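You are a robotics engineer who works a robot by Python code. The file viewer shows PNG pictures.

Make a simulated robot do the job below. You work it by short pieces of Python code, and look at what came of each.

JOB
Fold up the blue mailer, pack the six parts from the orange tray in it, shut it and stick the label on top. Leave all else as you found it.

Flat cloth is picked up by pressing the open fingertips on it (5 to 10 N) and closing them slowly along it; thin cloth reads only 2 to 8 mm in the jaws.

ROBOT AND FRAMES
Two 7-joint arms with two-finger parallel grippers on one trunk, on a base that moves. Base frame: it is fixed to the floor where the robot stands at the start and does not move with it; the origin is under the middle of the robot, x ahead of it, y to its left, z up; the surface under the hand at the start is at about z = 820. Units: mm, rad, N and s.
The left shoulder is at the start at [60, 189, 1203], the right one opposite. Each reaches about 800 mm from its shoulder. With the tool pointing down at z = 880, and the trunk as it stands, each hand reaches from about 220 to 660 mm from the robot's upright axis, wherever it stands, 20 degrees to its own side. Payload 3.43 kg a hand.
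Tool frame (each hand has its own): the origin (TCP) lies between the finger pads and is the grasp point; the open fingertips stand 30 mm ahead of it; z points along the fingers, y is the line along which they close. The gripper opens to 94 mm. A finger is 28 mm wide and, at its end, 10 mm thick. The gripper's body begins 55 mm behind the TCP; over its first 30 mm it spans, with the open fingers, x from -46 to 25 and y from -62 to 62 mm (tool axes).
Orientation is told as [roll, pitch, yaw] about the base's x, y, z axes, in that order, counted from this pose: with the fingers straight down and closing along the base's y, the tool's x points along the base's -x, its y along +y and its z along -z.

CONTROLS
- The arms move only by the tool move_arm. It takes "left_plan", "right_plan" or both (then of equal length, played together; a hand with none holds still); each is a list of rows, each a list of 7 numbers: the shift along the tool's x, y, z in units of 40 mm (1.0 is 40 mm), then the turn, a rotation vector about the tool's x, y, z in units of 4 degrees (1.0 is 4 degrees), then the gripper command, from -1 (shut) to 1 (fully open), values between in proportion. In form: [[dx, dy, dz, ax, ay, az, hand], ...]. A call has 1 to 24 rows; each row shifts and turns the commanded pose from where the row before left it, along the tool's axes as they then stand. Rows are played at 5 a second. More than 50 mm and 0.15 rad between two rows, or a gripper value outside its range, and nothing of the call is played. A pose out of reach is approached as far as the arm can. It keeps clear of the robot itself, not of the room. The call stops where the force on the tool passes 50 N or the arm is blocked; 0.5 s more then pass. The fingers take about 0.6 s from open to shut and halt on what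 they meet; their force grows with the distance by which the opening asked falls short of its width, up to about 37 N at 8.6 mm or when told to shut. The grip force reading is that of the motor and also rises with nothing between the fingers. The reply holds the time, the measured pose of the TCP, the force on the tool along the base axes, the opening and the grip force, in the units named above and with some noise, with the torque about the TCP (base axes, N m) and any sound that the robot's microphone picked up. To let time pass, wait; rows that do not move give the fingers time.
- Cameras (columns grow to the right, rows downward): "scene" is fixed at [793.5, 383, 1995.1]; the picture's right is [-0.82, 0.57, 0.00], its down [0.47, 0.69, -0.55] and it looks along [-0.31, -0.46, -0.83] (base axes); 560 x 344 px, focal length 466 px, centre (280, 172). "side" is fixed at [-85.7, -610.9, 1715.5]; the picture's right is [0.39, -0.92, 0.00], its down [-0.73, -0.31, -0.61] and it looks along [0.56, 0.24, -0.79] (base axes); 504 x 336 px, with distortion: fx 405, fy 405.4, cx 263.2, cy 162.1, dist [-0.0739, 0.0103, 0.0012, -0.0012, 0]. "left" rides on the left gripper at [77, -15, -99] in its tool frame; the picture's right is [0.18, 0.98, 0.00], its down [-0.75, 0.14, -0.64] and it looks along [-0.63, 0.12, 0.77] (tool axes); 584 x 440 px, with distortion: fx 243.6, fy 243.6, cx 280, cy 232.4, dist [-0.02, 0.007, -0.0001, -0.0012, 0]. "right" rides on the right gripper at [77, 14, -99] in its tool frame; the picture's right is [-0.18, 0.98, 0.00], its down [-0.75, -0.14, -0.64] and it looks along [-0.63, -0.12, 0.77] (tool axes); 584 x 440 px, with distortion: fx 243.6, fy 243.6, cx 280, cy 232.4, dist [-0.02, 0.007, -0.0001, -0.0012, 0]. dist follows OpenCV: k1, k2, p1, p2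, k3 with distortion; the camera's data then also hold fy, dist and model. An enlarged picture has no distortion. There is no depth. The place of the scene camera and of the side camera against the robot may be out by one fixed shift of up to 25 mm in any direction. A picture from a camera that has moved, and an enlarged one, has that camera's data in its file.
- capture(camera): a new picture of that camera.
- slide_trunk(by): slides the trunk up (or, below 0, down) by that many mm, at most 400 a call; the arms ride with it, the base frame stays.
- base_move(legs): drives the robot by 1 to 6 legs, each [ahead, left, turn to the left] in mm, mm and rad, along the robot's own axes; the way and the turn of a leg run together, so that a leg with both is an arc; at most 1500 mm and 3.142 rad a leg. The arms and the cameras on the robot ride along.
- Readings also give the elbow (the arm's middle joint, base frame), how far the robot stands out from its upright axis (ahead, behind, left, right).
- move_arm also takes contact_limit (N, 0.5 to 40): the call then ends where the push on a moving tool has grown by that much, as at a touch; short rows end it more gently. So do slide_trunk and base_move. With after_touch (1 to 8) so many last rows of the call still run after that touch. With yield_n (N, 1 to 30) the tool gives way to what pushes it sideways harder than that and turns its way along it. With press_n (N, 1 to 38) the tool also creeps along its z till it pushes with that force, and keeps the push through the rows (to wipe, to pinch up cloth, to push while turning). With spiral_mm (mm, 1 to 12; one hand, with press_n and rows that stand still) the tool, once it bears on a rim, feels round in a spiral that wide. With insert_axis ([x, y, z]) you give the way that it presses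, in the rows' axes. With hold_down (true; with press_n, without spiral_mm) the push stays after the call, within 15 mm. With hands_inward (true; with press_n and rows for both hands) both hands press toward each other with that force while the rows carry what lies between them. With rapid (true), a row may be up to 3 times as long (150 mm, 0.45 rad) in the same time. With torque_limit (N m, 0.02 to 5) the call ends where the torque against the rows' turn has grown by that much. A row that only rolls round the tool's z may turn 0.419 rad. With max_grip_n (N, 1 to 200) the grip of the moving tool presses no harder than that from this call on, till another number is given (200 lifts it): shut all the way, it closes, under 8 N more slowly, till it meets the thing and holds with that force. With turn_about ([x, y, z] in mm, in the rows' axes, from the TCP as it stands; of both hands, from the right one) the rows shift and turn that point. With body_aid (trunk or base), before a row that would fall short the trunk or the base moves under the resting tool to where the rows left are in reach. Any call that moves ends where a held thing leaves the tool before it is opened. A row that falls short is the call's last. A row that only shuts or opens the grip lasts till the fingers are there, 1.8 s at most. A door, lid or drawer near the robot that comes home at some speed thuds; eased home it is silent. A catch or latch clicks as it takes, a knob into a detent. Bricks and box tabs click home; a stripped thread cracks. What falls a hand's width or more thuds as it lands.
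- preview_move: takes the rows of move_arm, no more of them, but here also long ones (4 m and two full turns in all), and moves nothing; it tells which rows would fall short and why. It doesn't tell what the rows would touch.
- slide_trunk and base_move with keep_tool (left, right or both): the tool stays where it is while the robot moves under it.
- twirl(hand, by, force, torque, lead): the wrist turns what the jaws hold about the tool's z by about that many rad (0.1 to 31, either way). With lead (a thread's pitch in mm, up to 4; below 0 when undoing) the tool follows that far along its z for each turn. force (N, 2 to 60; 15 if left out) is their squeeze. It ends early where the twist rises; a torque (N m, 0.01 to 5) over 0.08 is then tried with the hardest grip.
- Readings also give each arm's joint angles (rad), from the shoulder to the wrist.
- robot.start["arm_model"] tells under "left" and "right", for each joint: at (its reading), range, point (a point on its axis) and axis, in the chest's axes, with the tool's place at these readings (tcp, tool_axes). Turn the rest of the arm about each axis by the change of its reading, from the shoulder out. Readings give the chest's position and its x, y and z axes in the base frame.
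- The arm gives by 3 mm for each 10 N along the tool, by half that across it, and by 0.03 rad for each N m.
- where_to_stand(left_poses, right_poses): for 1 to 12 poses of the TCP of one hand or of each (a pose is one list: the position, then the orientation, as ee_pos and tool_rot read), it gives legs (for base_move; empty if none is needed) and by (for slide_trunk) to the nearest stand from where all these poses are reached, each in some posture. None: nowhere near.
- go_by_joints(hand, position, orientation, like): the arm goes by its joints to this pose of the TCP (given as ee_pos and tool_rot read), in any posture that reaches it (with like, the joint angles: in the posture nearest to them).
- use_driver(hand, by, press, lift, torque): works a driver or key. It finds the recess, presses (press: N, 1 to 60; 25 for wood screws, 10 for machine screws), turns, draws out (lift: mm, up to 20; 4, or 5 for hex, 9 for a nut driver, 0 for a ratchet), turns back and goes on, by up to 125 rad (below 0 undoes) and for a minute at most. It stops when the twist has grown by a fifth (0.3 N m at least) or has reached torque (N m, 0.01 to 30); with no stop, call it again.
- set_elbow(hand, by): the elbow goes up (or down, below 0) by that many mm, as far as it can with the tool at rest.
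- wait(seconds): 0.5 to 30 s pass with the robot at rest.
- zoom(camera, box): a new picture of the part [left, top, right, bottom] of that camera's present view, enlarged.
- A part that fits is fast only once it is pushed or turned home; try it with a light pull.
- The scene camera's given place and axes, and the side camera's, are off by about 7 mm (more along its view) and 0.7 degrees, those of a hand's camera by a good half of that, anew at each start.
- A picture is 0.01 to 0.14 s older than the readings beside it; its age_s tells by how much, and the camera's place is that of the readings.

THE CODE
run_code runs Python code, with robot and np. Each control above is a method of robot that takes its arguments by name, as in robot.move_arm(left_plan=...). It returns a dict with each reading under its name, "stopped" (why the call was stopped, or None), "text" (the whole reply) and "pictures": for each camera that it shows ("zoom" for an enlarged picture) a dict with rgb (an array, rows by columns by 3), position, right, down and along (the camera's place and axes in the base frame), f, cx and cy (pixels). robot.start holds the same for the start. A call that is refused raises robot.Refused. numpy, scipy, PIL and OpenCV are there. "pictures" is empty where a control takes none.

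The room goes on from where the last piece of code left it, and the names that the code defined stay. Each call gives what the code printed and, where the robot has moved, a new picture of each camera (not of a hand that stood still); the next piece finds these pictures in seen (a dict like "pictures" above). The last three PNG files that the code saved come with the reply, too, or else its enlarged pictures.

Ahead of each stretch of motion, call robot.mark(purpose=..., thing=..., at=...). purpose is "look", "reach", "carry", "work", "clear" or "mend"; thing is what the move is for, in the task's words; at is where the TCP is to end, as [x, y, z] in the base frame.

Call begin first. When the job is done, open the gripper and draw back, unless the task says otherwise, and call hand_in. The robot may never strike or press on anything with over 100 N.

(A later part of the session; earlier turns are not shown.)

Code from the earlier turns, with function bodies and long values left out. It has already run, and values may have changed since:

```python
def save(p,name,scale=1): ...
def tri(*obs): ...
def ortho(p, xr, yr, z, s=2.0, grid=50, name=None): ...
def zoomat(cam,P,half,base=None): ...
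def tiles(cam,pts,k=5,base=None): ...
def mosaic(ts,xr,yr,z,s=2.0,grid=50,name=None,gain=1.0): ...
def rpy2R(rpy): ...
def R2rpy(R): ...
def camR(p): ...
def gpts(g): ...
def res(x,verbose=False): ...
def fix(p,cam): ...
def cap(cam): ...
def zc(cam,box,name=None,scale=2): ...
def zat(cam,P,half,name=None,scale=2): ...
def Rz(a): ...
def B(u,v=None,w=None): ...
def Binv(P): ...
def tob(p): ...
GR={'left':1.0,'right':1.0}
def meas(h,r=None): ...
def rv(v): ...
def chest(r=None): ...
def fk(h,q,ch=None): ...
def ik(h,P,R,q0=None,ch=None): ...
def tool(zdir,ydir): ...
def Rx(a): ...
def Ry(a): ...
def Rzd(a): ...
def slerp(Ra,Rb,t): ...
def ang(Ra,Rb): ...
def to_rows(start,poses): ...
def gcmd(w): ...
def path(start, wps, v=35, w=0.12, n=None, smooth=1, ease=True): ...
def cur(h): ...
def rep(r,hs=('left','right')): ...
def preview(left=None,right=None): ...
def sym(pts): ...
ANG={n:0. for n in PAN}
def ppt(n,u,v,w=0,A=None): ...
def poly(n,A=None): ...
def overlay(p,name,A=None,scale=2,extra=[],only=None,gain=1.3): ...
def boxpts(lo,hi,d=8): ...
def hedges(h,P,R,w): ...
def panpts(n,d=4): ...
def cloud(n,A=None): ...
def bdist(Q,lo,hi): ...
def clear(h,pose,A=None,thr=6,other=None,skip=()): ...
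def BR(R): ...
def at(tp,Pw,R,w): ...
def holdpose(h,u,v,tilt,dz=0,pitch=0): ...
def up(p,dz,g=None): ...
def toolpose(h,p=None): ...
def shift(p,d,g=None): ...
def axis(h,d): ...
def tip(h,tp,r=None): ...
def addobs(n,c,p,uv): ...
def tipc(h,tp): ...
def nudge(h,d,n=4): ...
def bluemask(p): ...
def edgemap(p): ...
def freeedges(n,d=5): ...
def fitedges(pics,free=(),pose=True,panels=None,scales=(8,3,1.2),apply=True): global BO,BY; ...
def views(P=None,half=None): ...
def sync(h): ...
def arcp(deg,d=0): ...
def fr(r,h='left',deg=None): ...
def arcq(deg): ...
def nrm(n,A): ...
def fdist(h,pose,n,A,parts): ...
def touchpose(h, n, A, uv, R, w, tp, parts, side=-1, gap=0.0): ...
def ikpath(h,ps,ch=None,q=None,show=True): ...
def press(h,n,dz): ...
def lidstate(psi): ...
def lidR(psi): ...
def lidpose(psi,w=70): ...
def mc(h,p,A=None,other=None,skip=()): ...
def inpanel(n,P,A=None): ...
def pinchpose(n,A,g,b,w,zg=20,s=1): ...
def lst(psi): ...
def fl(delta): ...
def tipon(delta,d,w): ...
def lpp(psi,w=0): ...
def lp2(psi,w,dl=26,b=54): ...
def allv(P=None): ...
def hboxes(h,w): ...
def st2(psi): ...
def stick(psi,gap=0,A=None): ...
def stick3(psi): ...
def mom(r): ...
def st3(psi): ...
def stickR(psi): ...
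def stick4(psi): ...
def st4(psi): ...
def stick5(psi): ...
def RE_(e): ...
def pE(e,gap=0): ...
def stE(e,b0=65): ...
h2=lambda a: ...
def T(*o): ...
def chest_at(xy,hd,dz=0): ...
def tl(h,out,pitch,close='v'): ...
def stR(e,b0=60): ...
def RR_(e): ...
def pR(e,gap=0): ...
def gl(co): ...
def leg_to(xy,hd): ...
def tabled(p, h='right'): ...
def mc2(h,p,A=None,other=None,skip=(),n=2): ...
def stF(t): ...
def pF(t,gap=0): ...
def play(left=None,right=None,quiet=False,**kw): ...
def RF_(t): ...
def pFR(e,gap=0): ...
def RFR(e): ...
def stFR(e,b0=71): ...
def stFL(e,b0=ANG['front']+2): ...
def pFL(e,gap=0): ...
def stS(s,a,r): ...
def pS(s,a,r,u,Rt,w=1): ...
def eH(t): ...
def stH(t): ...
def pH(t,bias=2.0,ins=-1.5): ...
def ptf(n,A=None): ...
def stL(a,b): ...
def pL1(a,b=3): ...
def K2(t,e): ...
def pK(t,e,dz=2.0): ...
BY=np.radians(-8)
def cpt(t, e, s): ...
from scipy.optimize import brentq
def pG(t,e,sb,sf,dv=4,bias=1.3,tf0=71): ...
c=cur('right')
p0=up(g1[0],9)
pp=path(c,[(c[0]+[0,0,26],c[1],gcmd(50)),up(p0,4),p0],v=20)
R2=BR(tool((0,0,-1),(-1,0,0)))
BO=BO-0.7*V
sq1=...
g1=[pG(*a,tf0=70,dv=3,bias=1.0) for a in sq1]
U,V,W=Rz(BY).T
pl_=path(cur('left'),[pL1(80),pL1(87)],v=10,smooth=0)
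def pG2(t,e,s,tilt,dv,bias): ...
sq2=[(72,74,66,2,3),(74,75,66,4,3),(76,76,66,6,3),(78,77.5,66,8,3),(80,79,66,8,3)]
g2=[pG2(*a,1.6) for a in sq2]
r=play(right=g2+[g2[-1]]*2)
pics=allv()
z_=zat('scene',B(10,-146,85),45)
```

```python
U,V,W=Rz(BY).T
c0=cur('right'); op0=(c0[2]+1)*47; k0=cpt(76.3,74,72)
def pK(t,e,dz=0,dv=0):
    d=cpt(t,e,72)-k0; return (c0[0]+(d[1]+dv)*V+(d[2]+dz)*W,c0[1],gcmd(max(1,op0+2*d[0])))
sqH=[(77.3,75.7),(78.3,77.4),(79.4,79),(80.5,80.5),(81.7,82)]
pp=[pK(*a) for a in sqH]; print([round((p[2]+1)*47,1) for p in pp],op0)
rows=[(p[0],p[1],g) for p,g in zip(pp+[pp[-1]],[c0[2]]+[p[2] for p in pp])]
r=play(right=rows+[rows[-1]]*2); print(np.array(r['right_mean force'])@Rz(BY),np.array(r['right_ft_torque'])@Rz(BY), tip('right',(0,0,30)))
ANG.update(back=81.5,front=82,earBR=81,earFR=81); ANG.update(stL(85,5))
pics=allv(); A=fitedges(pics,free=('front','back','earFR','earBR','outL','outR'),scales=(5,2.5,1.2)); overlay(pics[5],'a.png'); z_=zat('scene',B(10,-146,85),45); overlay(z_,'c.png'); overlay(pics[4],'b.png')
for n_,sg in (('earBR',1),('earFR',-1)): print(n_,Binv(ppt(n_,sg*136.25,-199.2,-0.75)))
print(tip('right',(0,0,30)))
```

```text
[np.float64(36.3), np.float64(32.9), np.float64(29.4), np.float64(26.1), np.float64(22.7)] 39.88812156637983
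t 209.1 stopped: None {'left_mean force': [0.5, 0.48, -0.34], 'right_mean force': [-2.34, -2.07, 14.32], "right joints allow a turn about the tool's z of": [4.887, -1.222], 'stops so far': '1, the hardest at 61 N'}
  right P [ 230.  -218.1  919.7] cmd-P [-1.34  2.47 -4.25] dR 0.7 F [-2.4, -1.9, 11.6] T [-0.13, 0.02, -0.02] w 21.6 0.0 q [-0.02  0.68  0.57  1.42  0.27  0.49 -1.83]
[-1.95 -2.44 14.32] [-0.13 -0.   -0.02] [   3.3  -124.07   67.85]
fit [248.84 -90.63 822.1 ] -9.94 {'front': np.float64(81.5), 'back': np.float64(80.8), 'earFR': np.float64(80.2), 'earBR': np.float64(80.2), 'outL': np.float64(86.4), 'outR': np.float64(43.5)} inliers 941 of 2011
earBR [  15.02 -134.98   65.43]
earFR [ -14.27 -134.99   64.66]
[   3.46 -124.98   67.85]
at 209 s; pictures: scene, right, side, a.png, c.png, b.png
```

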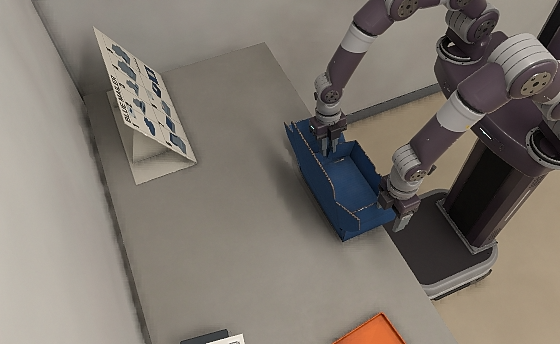

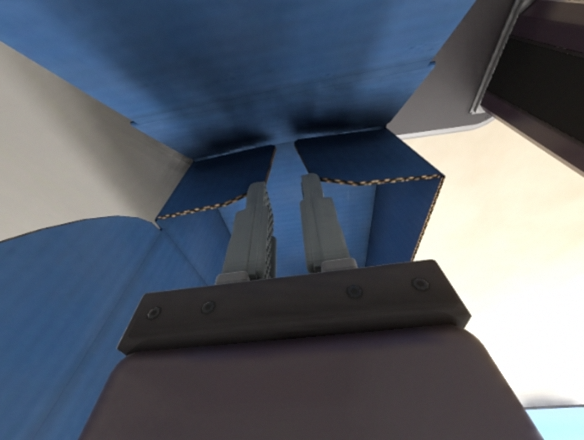

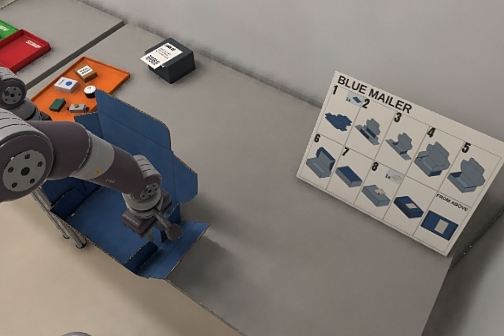

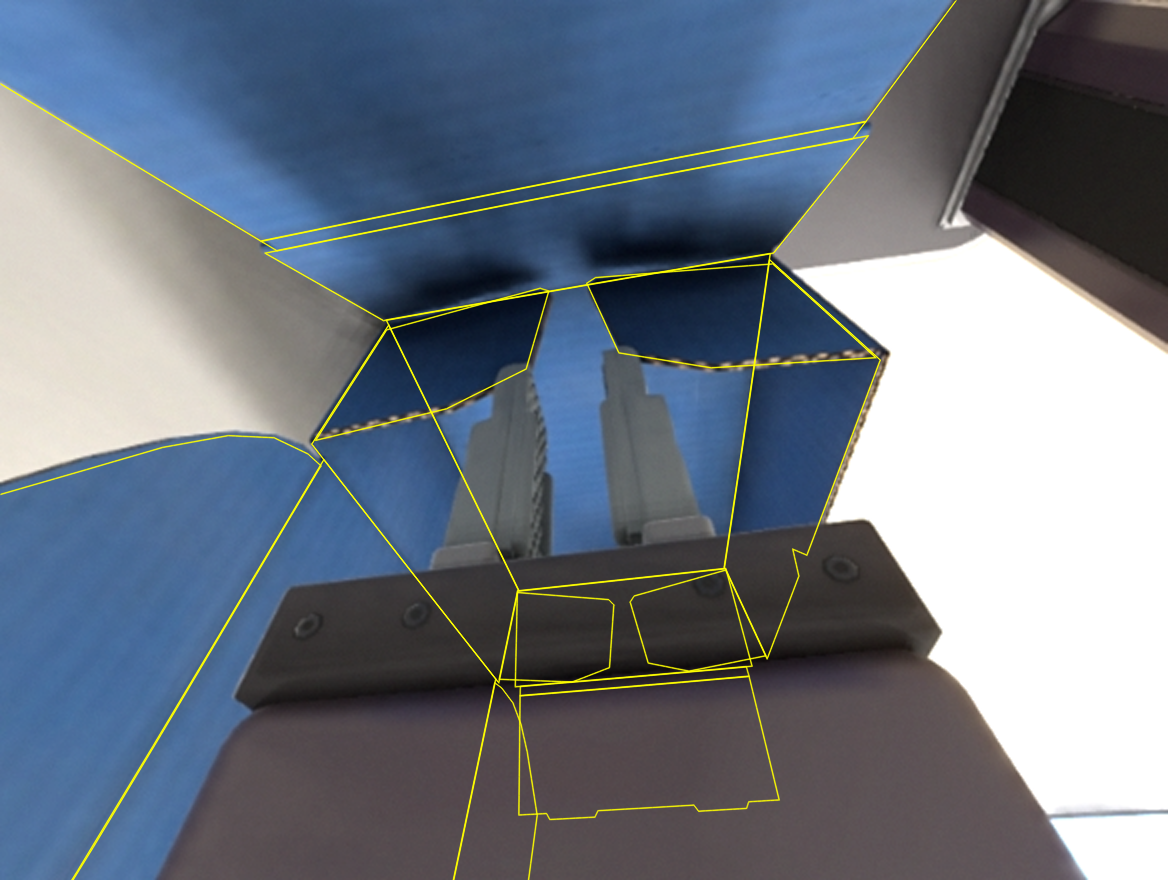

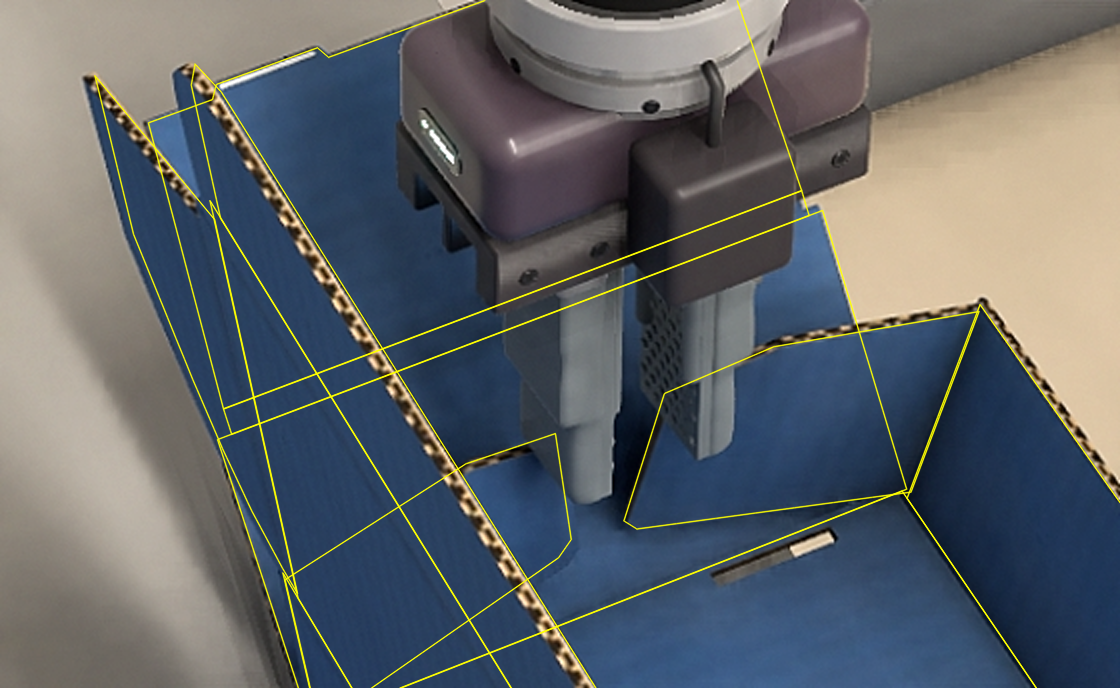

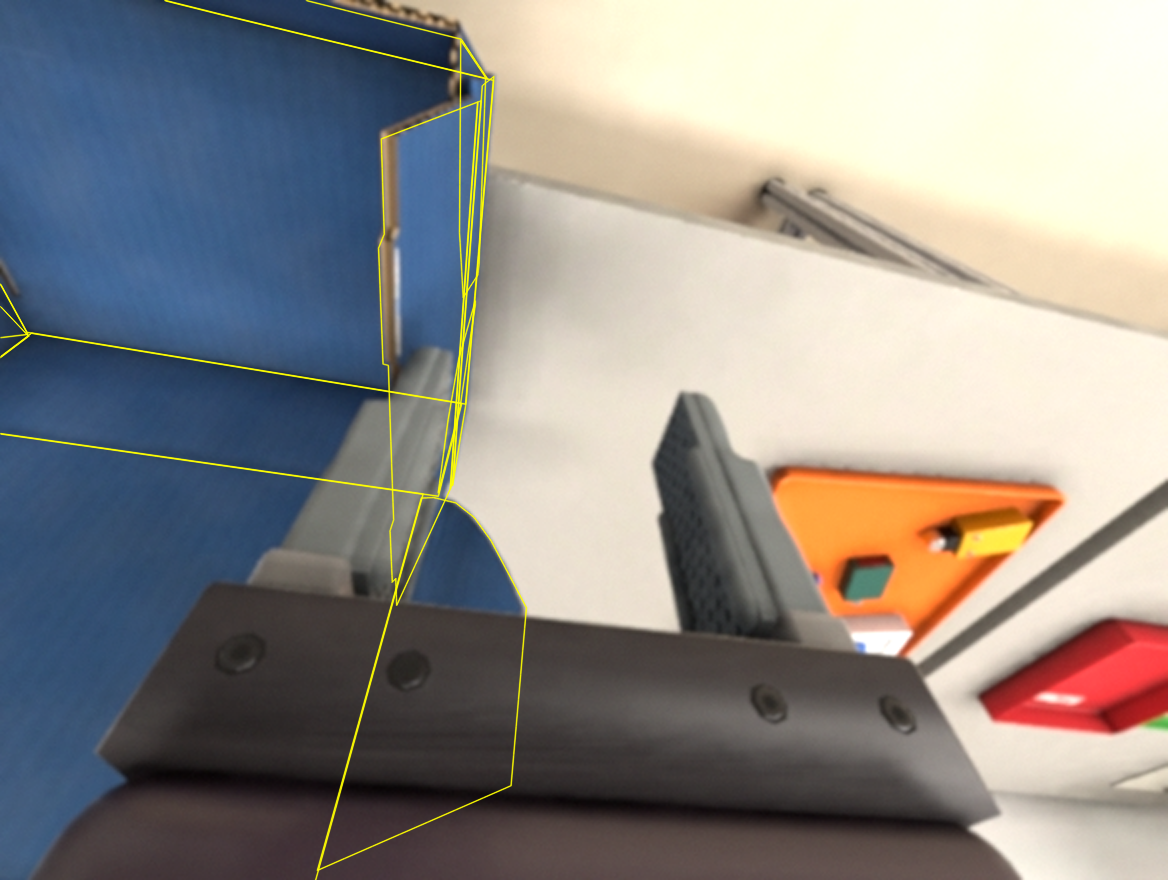

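```python
U,V,W=Rz(BY).T
c0=cur('right'); op0=(c0[2]+1)*47; k0=cpt(81.2,80.2,72)
sqH=[(82.4,81.3,0,-0.3),(83.6,82.5,0,-0.6),(84.8,83.7,0,-0.9),(86,85,0,-1.2),(87.2,86.3,0,-1.5)]
pp=[shift(pK(*a),-0.3*(i+1)*U) for i,a in enumerate(sqH)]; print([round((p[2]+1)*47,1) for p in pp],op0)
rows=[(p[0],p[1],g) for p,g in zip(pp+[pp[-1]],[c0[2]]+[p[2] for p in pp])]
r=play(right=rows+[rows[-1]]*2); print(np.array(r['right_mean force'])@Rz(BY),np.array(r['right_ft_torque'])@Rz(BY), tip('right',(0,0,30)))
ANG.update(back=86.5,front=87,earBR=85,earFR=85)
pics=allv(); A=fitedges(pics,free=('front','back','lid','earFR','earBR','outL','outR'),scales=(5,2.5,1.2)); overlay(pics[5],'a.png'); overlay(pics[1],'c.png'); overlay(pics[4],'b.png')
for n_,sg in (('earBR',1),('earFR',-1)): print(n_,Binv(ppt(n_,sg*136.25,-199.2,-0.75)))
print(tip('right',(0,0,30)))
```

```text
[np.float64(19.4), np.float64(16.2), np.float64(13.2), np.float64(10.2), np.float64(7.4)] 22.659821855652773
t 211.7 stopped: None {'left_mean force': [0.07, 0.27, 0.19], 'right_mean force': [-1.85, -1.63, 17.52], "right joints allow a turn about the tool's z of": [4.887, -1.222], 'stops so far': '1, the hardest at 61 N'}
  right P [ 229.7 -213.   913.3] cmd-P [-1.46  3.64 -4.59] dR 0.9 F [-2.0, -1.3, 15.2] T [-0.12, 0.07, -0.03] w 5.1 0.1 q [-0.03  0.7   0.57  1.41  0.28  0.47 -1.82]
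[-1.54 -1.92 17.52] [-0.13  0.05 -0.03] [   2.36 -120.06   61.44]
fit [249.17 -89.94 822.1 ] -10.06 {'front': np.float64(87.4), 'back': np.float64(84.6), 'lid': np.float64(2.1), 'earFR': np.float64(83.2), 'earBR': np.float64(83.2), 'outL': np.float64(86.4), 'outR': np.float64(43.4)} inliers 846 of 2035
earBR [  10.23 -131.02   60.95]
earFR [  -7.27 -130.99   57.36]
[   2.42 -120.8    61.44]
at 212 s; pictures: scene, right, side, a.png, c.png, b.png
```

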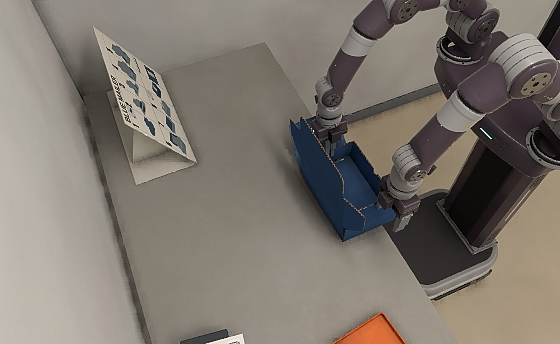

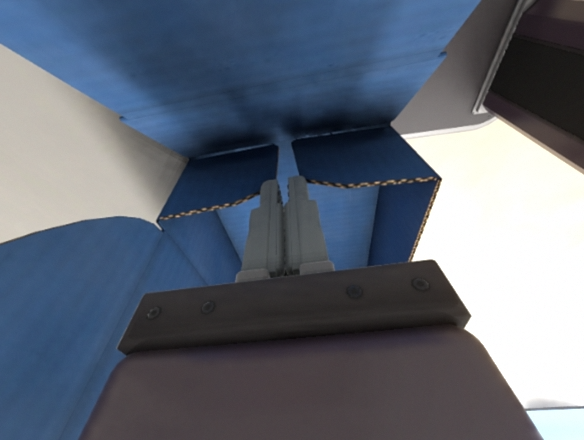

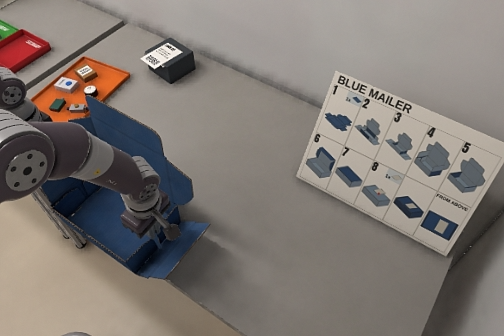

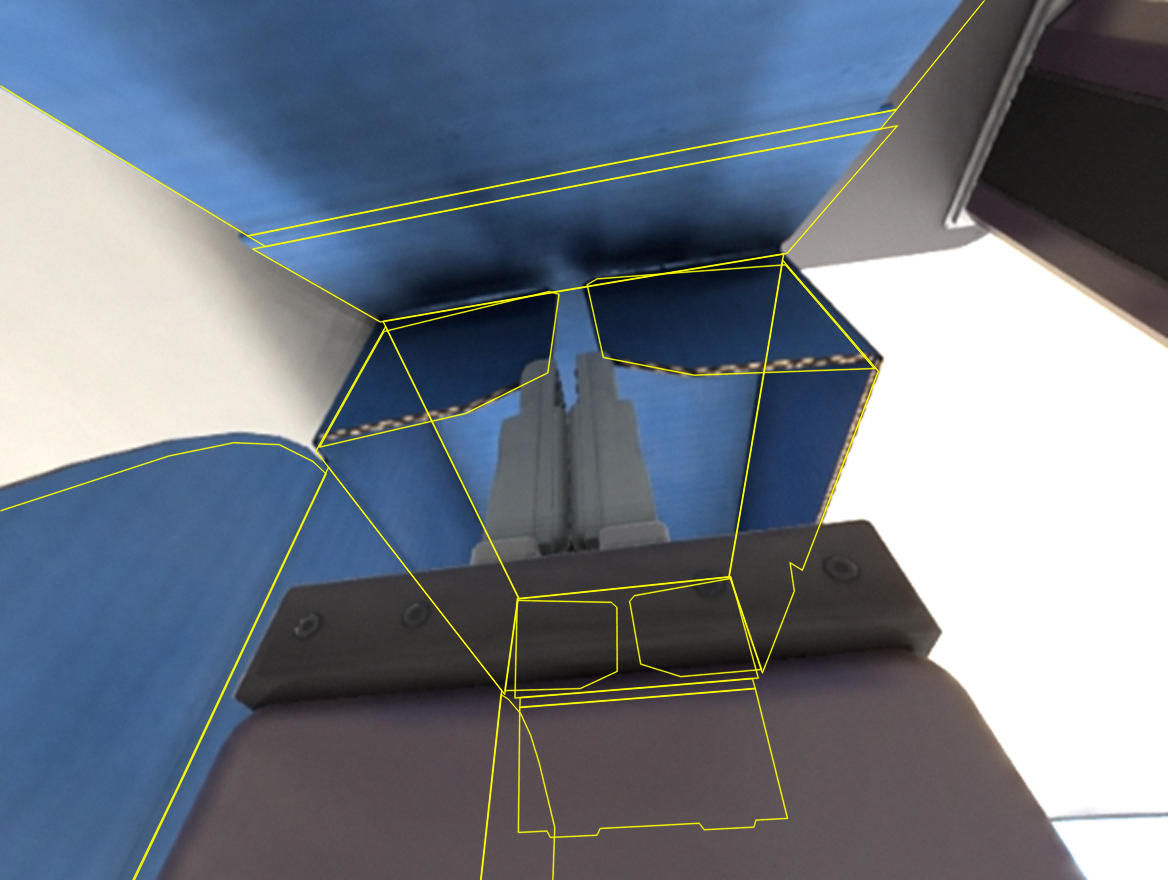

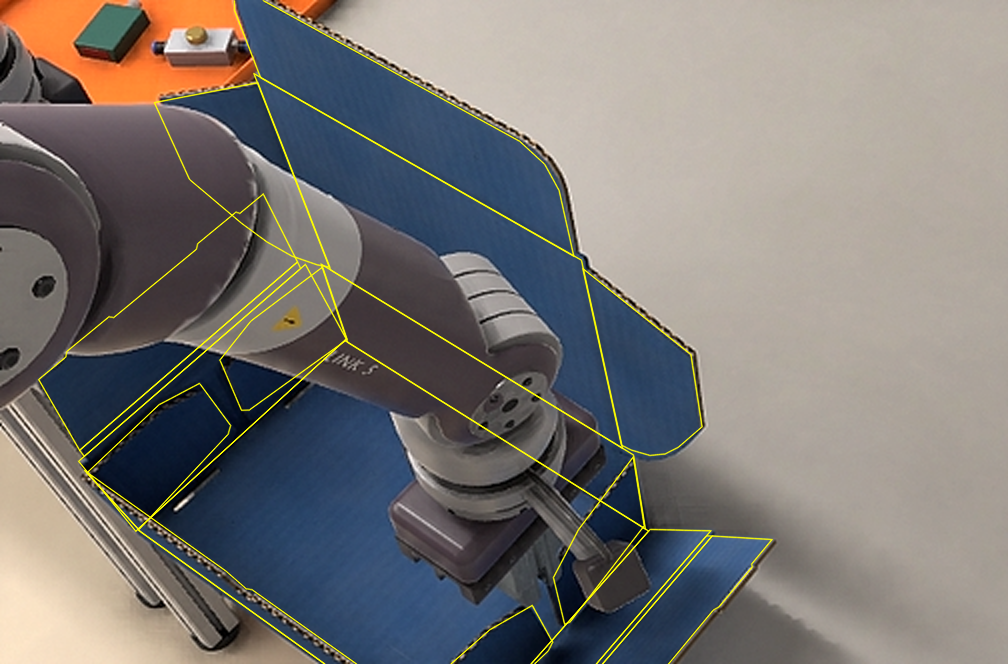

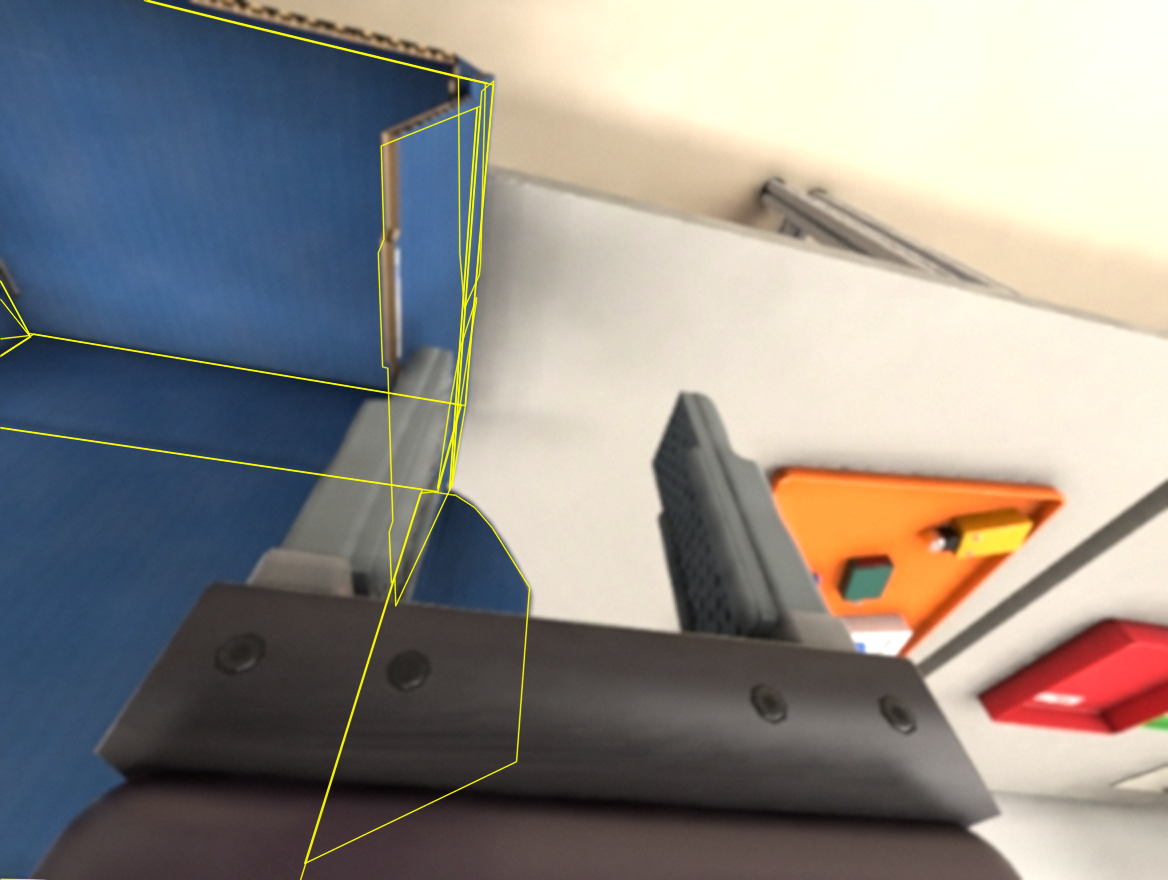

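```python
U,V,W=Rz(BY).T; RH=BR(tool((0,0,-1),(0,1,0))); ANG.update(front=86,back=85.5,lid=1.2)
def stRoll(s,a,b):
    A=dict(ANG); S='L' if s>0 else 'R'; A['out'+S]=a; A['spine'+S]=b; A['in'+S]=b; A['earF'+S]=A['earB'+S]=90; return A
def pRoll(s,a,b,r_,op=64,u_=-12,vout=None):
    h='left' if s>0 else 'right'; S='L' if s>0 else 'R'; A=stRoll(s,a,b); fn=('f-','F-') if s>0 else ('f+','F+')
    p=touchpose(h,'in'+S,A,(u_,s*(204.7+r_)),RH,op,(0,-s*(op/2+5),30),fn)
    tp=p[0]+RH@[0,-s*op/2,30]            # inner finger's pad edge
    if vout is not None: op=min(op,vout-s*Binv(tp)[1])
    return at((0,-s*op/2,30),tp,RH,op)
sqL=[(90,7,56),(92,13,55),(92,20,54),(92,27,53),(92,34,52),(91.5,41,51),(91,47,50)]
rl=[pRoll(1,*a) for a in sqL]
for a,p in zip(sqL,rl): print(a,Binv(p[0]+p[1]@[0,-32,30]).round(0),mc2('left',p,stRoll(1,*a[:2]),n=4),clear('left',p,None,0,cur('right'))['hands'])
sync('left'); pp=path(cur('left'),rl,v=9,smooth=0); print(len(pp)); pv=preview(left=pp)
robot.mark(purpose='work',thing='blue mailer: roll left inner wall over the ears',at=[float(a) for a in B(-12,121,55)])
r=play(left=pp+[pp[-1]]*2); print(np.array(r['left_mean force'])@Rz(BY),np.array(r['right_mean force'])@Rz(BY))
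ANG.update(stRoll(1,91,47))
pics=allv(); A=fitedges(pics,free=('front','back','outL','inL','spineL'),scales=(5,2.5,1.2)); overlay(pics[4],'a.png'); overlay(pics[1],'b.png'); overlay(pics[2],'c.png')
```

```text
(90, 7, 56) [-12. 120. 135.] f-/inL 1 F-/inL 9 table 136 188.0
(92, 13, 55) [-12. 103. 129.] f-/inL 1 F-/inL 11 table 131 171.0
(92, 20, 54) [-12.  91. 121.] f-/inL 1 F-/inL 14 table 123 159.0
(92, 27, 53) [-12.  82. 110.] f-/inL 1 F-/inL 18 table 112 149.0
(92, 34, 52) [-12.  75.  98.] f-/inL 1 F-/inL 22 f+/spineL 29 f+/inL 29 143.0
(91.5, 41, 51) [-12.  73.  85.] f-/inL 1 f+/outL 18 f+/spineL 18 f+/inL 20 140.0
(91, 47, 50) [-12.  74.  74.] f-/inL 1 f+/outL 14 f+/spineL 14 f+/earFL 17 140.0
13
every row is in reach
t 214.8 stopped: None {'left_mean force': [1.39, -1.03, 2.18], 'right_mean force': [-1.36, -0.98, 13.4], "left joints allow a turn about the tool's z of": [3.316, -2.618], 'stops so far': '1, the hardest at 61 N'}
  left P [256.9  16.4 925.5] cmd-P [-1.06 -0.07  0.13] dR 0.2 F [1.6, -0.7, 2.4] T [-0.1, -0.03, 0.06] w 63.3 0.2 q [-0.27  0.93  0.01  1.82 -0.01  0.38  0.3 ]
[ 1.55 -0.77  2.18] [-1.17 -1.2  13.4 ]
fit [248.34 -90.28 822.1 ] -9.76 {'front': np.float64(87.9), 'back': np.float64(85.1), 'outL': np.float64(89.3), 'inL': np.float64(18.6), 'spineL': np.float64(73.5)} inliers 800 of 2091
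at 215 s; pictures: scene, left, side, a.png, b.png, c.png
```

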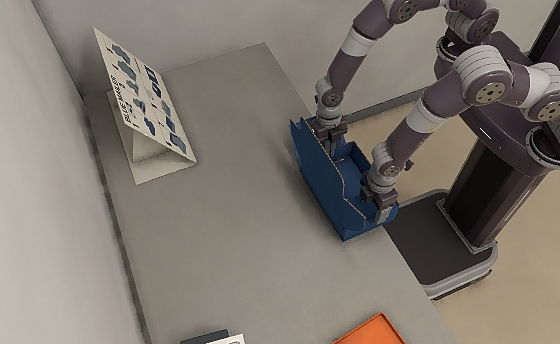

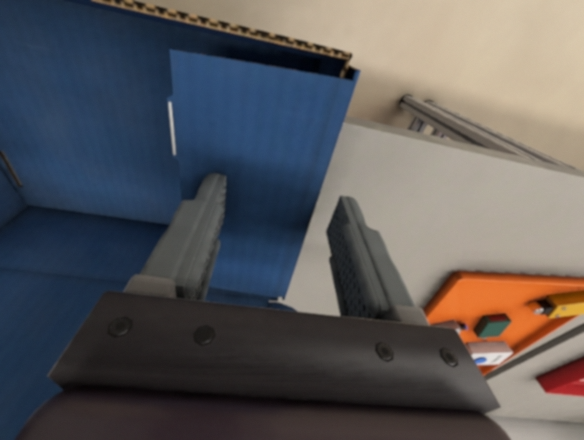

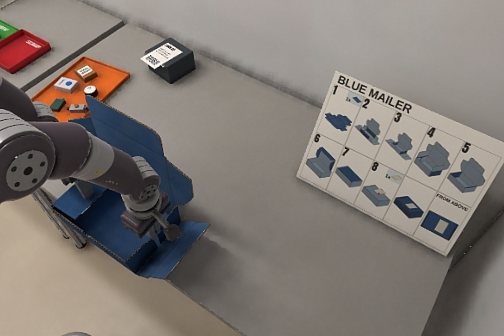

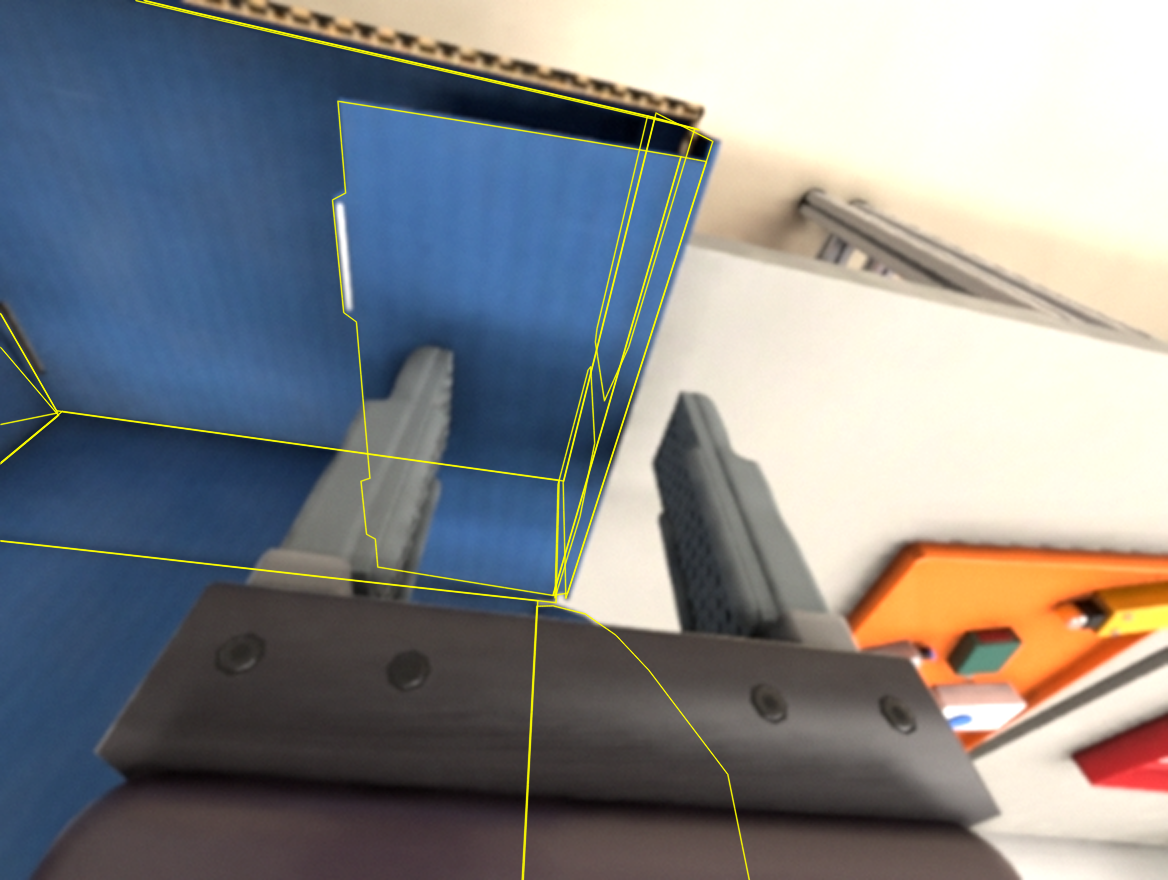

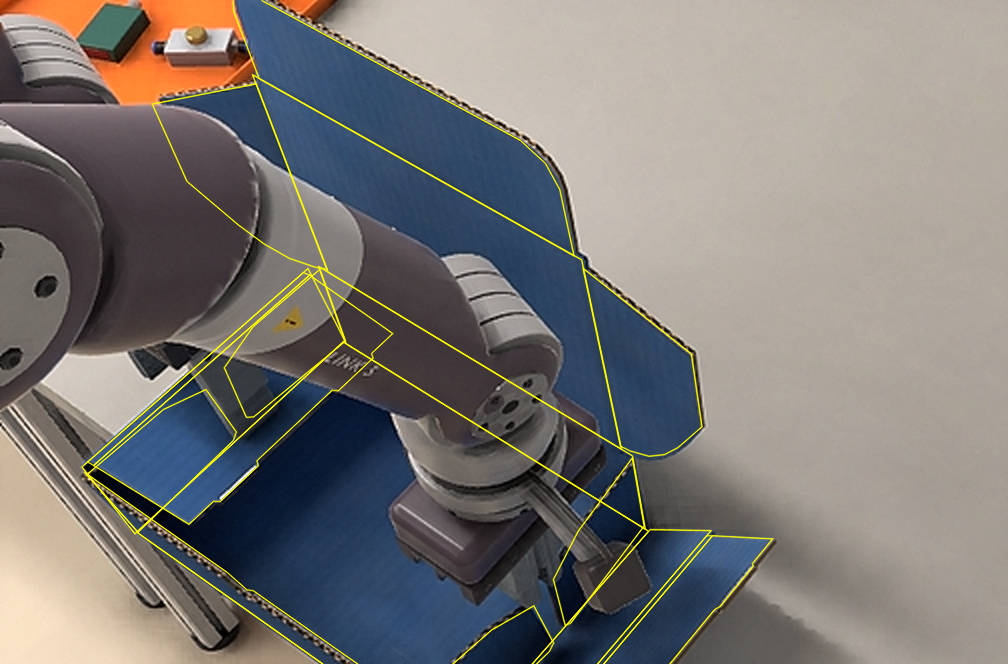

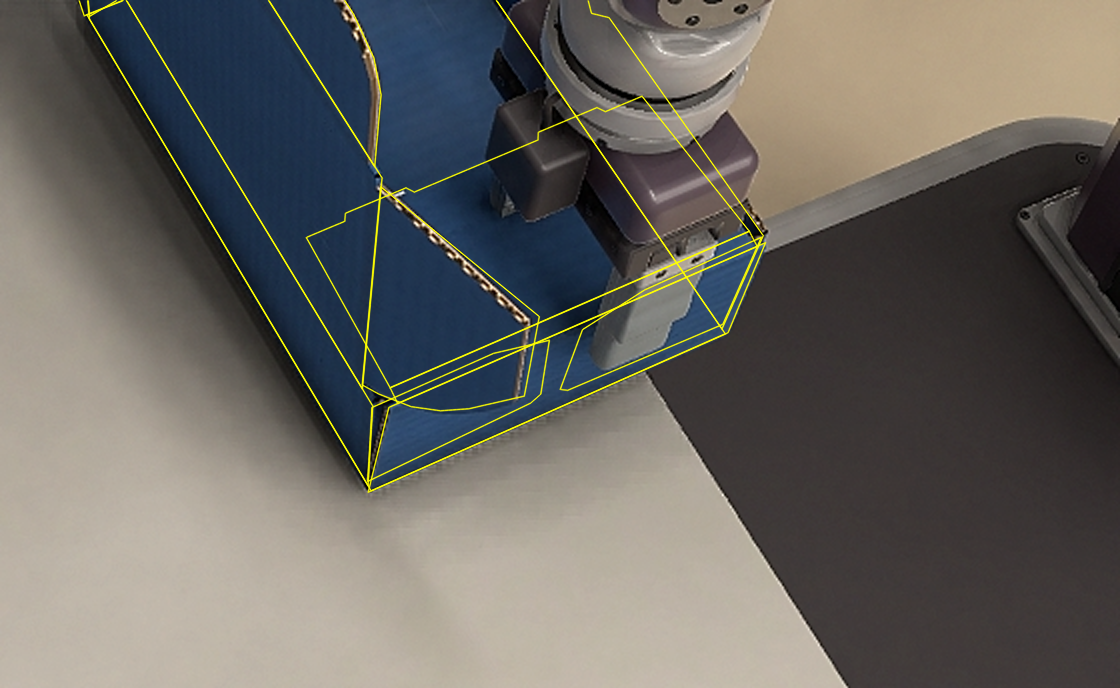

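```python
U,V,W=Rz(BY).T; RH=BR(tool((0,0,-1),(0,1,0)))
sqL=[(90,52,50,64,-12,139),(90,57,50,64,-12,136),(90,62,50,64,-12,134),(90,67,49.5,64,-12,133),(90,72,49,64,-12,132),(90,77,48.5,64,-12,131.5)]
rl=[shift(pRoll(1,*a),-1.5*W-0.5*V) for a in sqL]
for a,p in zip(sqL,rl): print(a,Binv(p[0]).round(0),round((p[2]+1)*47,1),mc2('left',p,stRoll(1,*a[:2]),n=4))
def lag(pp,g0): return [(p[0],p[1],g) for p,g in zip(pp+[pp[-1]],[g0]+[(a[2]+b[2])/2 for a,b in zip(pp,pp[1:])]+[pp[-1][2]])]
r=play(left=lag(rl,GR['left'])+[rl[-1]]*2); print(np.array(r['left_mean force'])@Rz(BY),np.array(r['right_mean force'])@Rz(BY))
ANG.update(stRoll(1,90,77))
pics=allv(); A=fitedges(pics,free=('outL','inL','spineL'),scales=(5,2.5,1.2)); overlay(pics[4],'a.png'); overlay(zat('side',B(0,100,35),40),'b.png'); overlay(pics[2],'c.png')
```

```text
(90, 52, 50, 64, -12, 139) [-12. 107.  94.] 63.1 f-/inL -1 f+/outL 14 f+/spineL 14 f+/earFL 17
(90, 57, 50, 64, -12, 136) [-12. 106.  86.] 58.0 f-/inL -1 f+/outL 11 f+/spineL 11 F+/outL 14
(90, 62, 50, 64, -12, 134) [-12. 107.  78.] 52.7 f-/inL -1 f+/outL 9 F+/outL 9 f+/spineL 9
(90, 67, 49.5, 64, -12, 133) [-12. 109.  71.] 46.6 f-/inL -1 f+/outL 8 F+/outL 8 F+/spineL 8
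(90, 72, 49, 64, -12, 132) [-12. 112.  66.] 40.0 f-/inL -0 f+/outL 7 F+/outL 7 F+/spineL 7
(90, 77, 48.5, 64, -12, 131.5) [-12. 114.  61.] 33.0 f-/inL -0 f+/outL 6 F+/outL 6 F+/spineL 6
t 217.1 stopped: None {'left_mean force': [-0.27, -2.13, 2.02], 'right_mean force': [-0.63, -0.99, 12.83], "left joints allow a turn about the tool's z of": [3.316, -2.618], 'stops so far': '1, the hardest at 61 N'}
  left P [259.2  24.8 881.4] cmd-P [-3.28 -0.21  1.51] dR 0.3 F [-1.2, -2.0, 1.3] T [-0.07, 0.03, -0.03] w 33.1 1.6 q [-0.25  1.03  0.04  1.76  0.01  0.3   0.27]
[ 0.09 -2.14  2.02] [-0.45 -1.08 12.83]
fit [249.22 -89.36 822.1 ] -10.05 {'outL': np.float64(88.2), 'inL': np.float64(41.1), 'spineL': np.float64(111.9)} inliers 744 of 2172
at 217 s; pictures: scene, left, side, a.png, b.png, c.png
```

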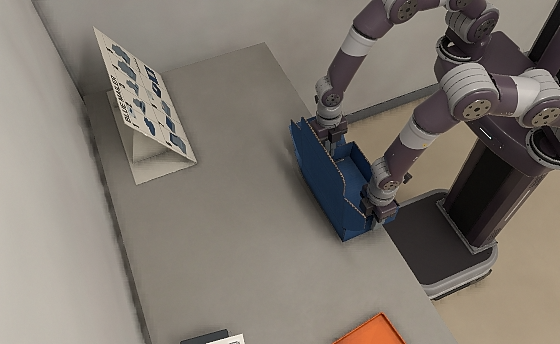

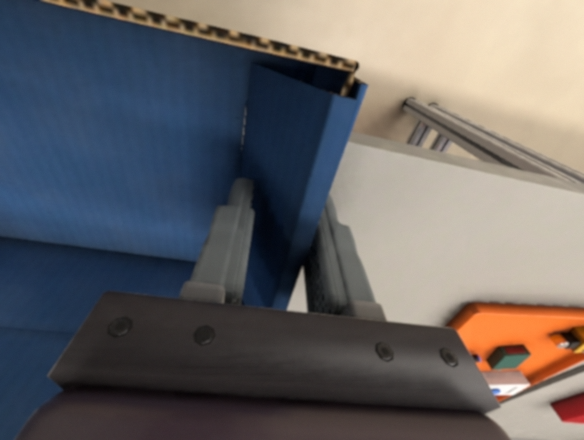

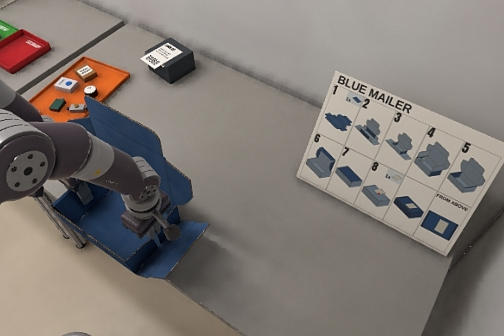

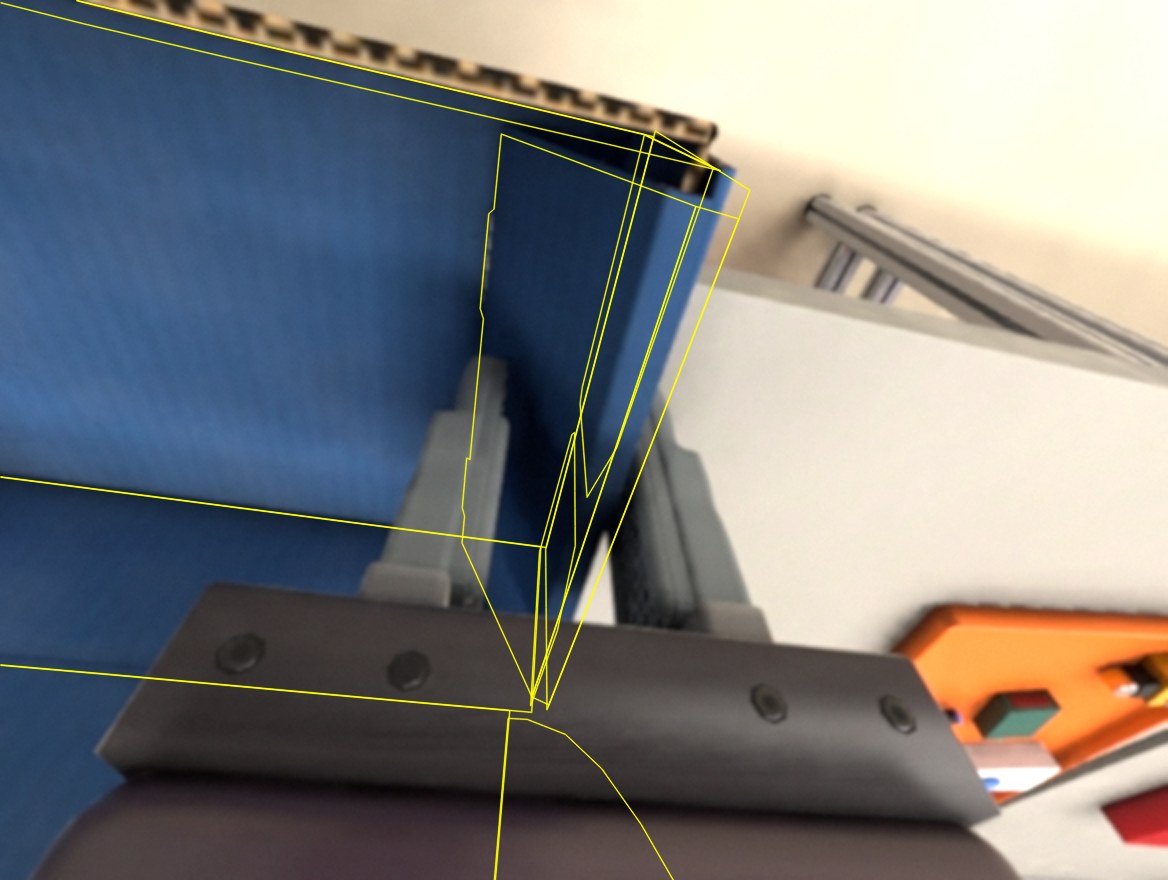

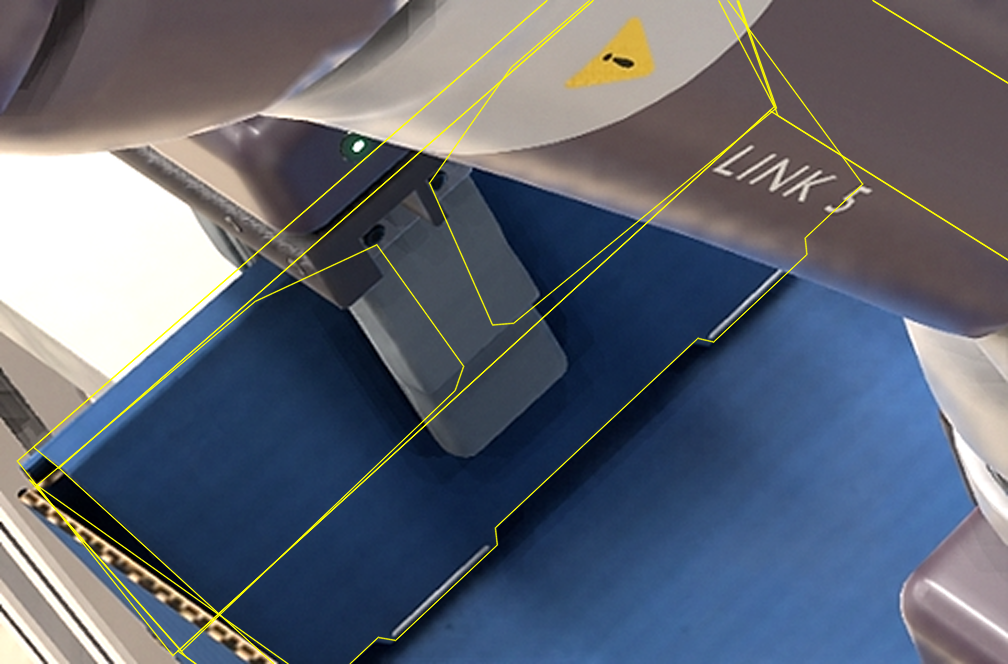

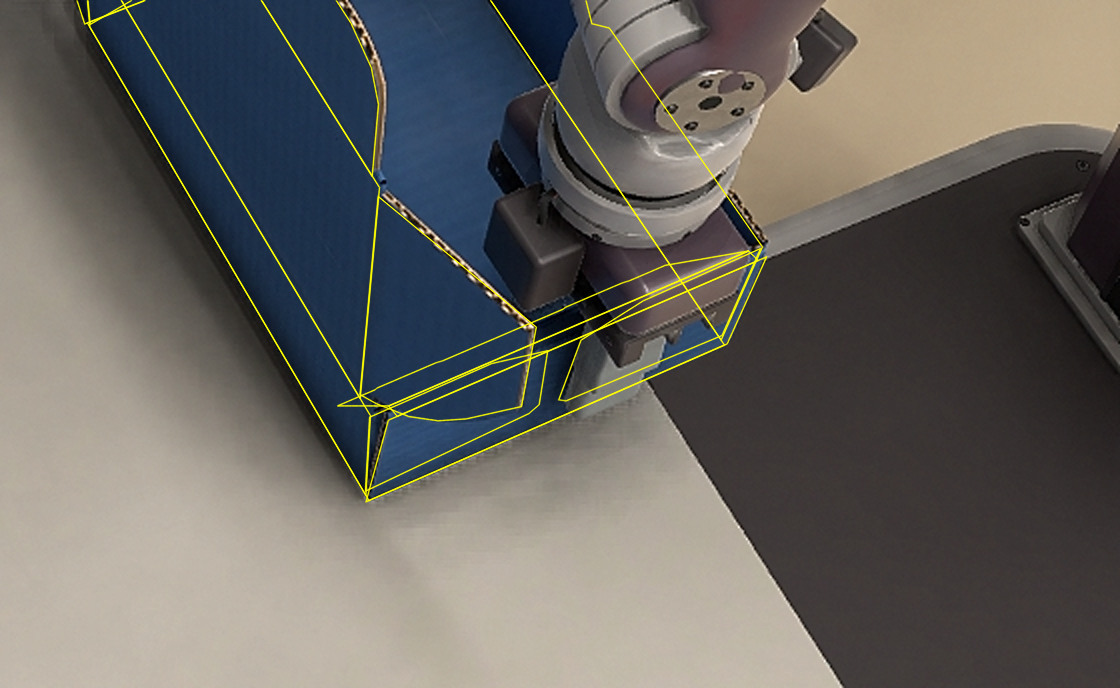

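```python
BO=np.array([248.7,-90.3,822.1]); BY=np.radians(-9.9); U,V,W=Rz(BY).T
c=cur('left'); v0=Binv(c[0])[1]; print(Binv(c[0]),Binv(meas('left')[0]))
rl=[(c[0]+(v-v0)*V+dw*W,c[1],gcmd(op)) for v,dw,op in ((116.5,-3,28),(118.5,-5.5,23),(120,-7.5,18.5),(121.3,-9,14),(121.6,-10,10))]
r=play(left=lag(rl,GR['left'])+[rl[-1]]*2); print(np.array(r['left_mean force'])@Rz(BY),np.array(r['right_mean force'])@Rz(BY))
ANG.update(stRoll(1,90,90))
pics=allv(); overlay(pics[4],'a.png'); z_=zat('side',B(0,110,25),35); save(z_,'b.png',2); overlay(z_,'c.png')
```

```text
[-12.64 114.42  60.81] [ -9.45 115.19  59.3 ]
t 218.8 stopped: None {'left_mean force': [-3.07, -4.72, 19.75], 'right_mean force': [0.47, -0.32, 11.05], "left joints allow a turn about the tool's z of": [3.316, -2.793], 'stops so far': '1, the hardest at 61 N'}
  left P [258.6  27.7 880. ] cmd-P [-1.45  3.96 -7.09] dR 2.1 F [-1.8, -5.5, 18.3] T [-1.11, 0.63, 0.02] w 19.4 30.3 q [-0.22  1.03  0.05  1.76  0.13  0.29  0.12]
[-2.21 -5.18 19.75] [ 0.52 -0.23 11.05]
at 219 s; pictures: scene, left, side, a.png, b.png, c.png
```

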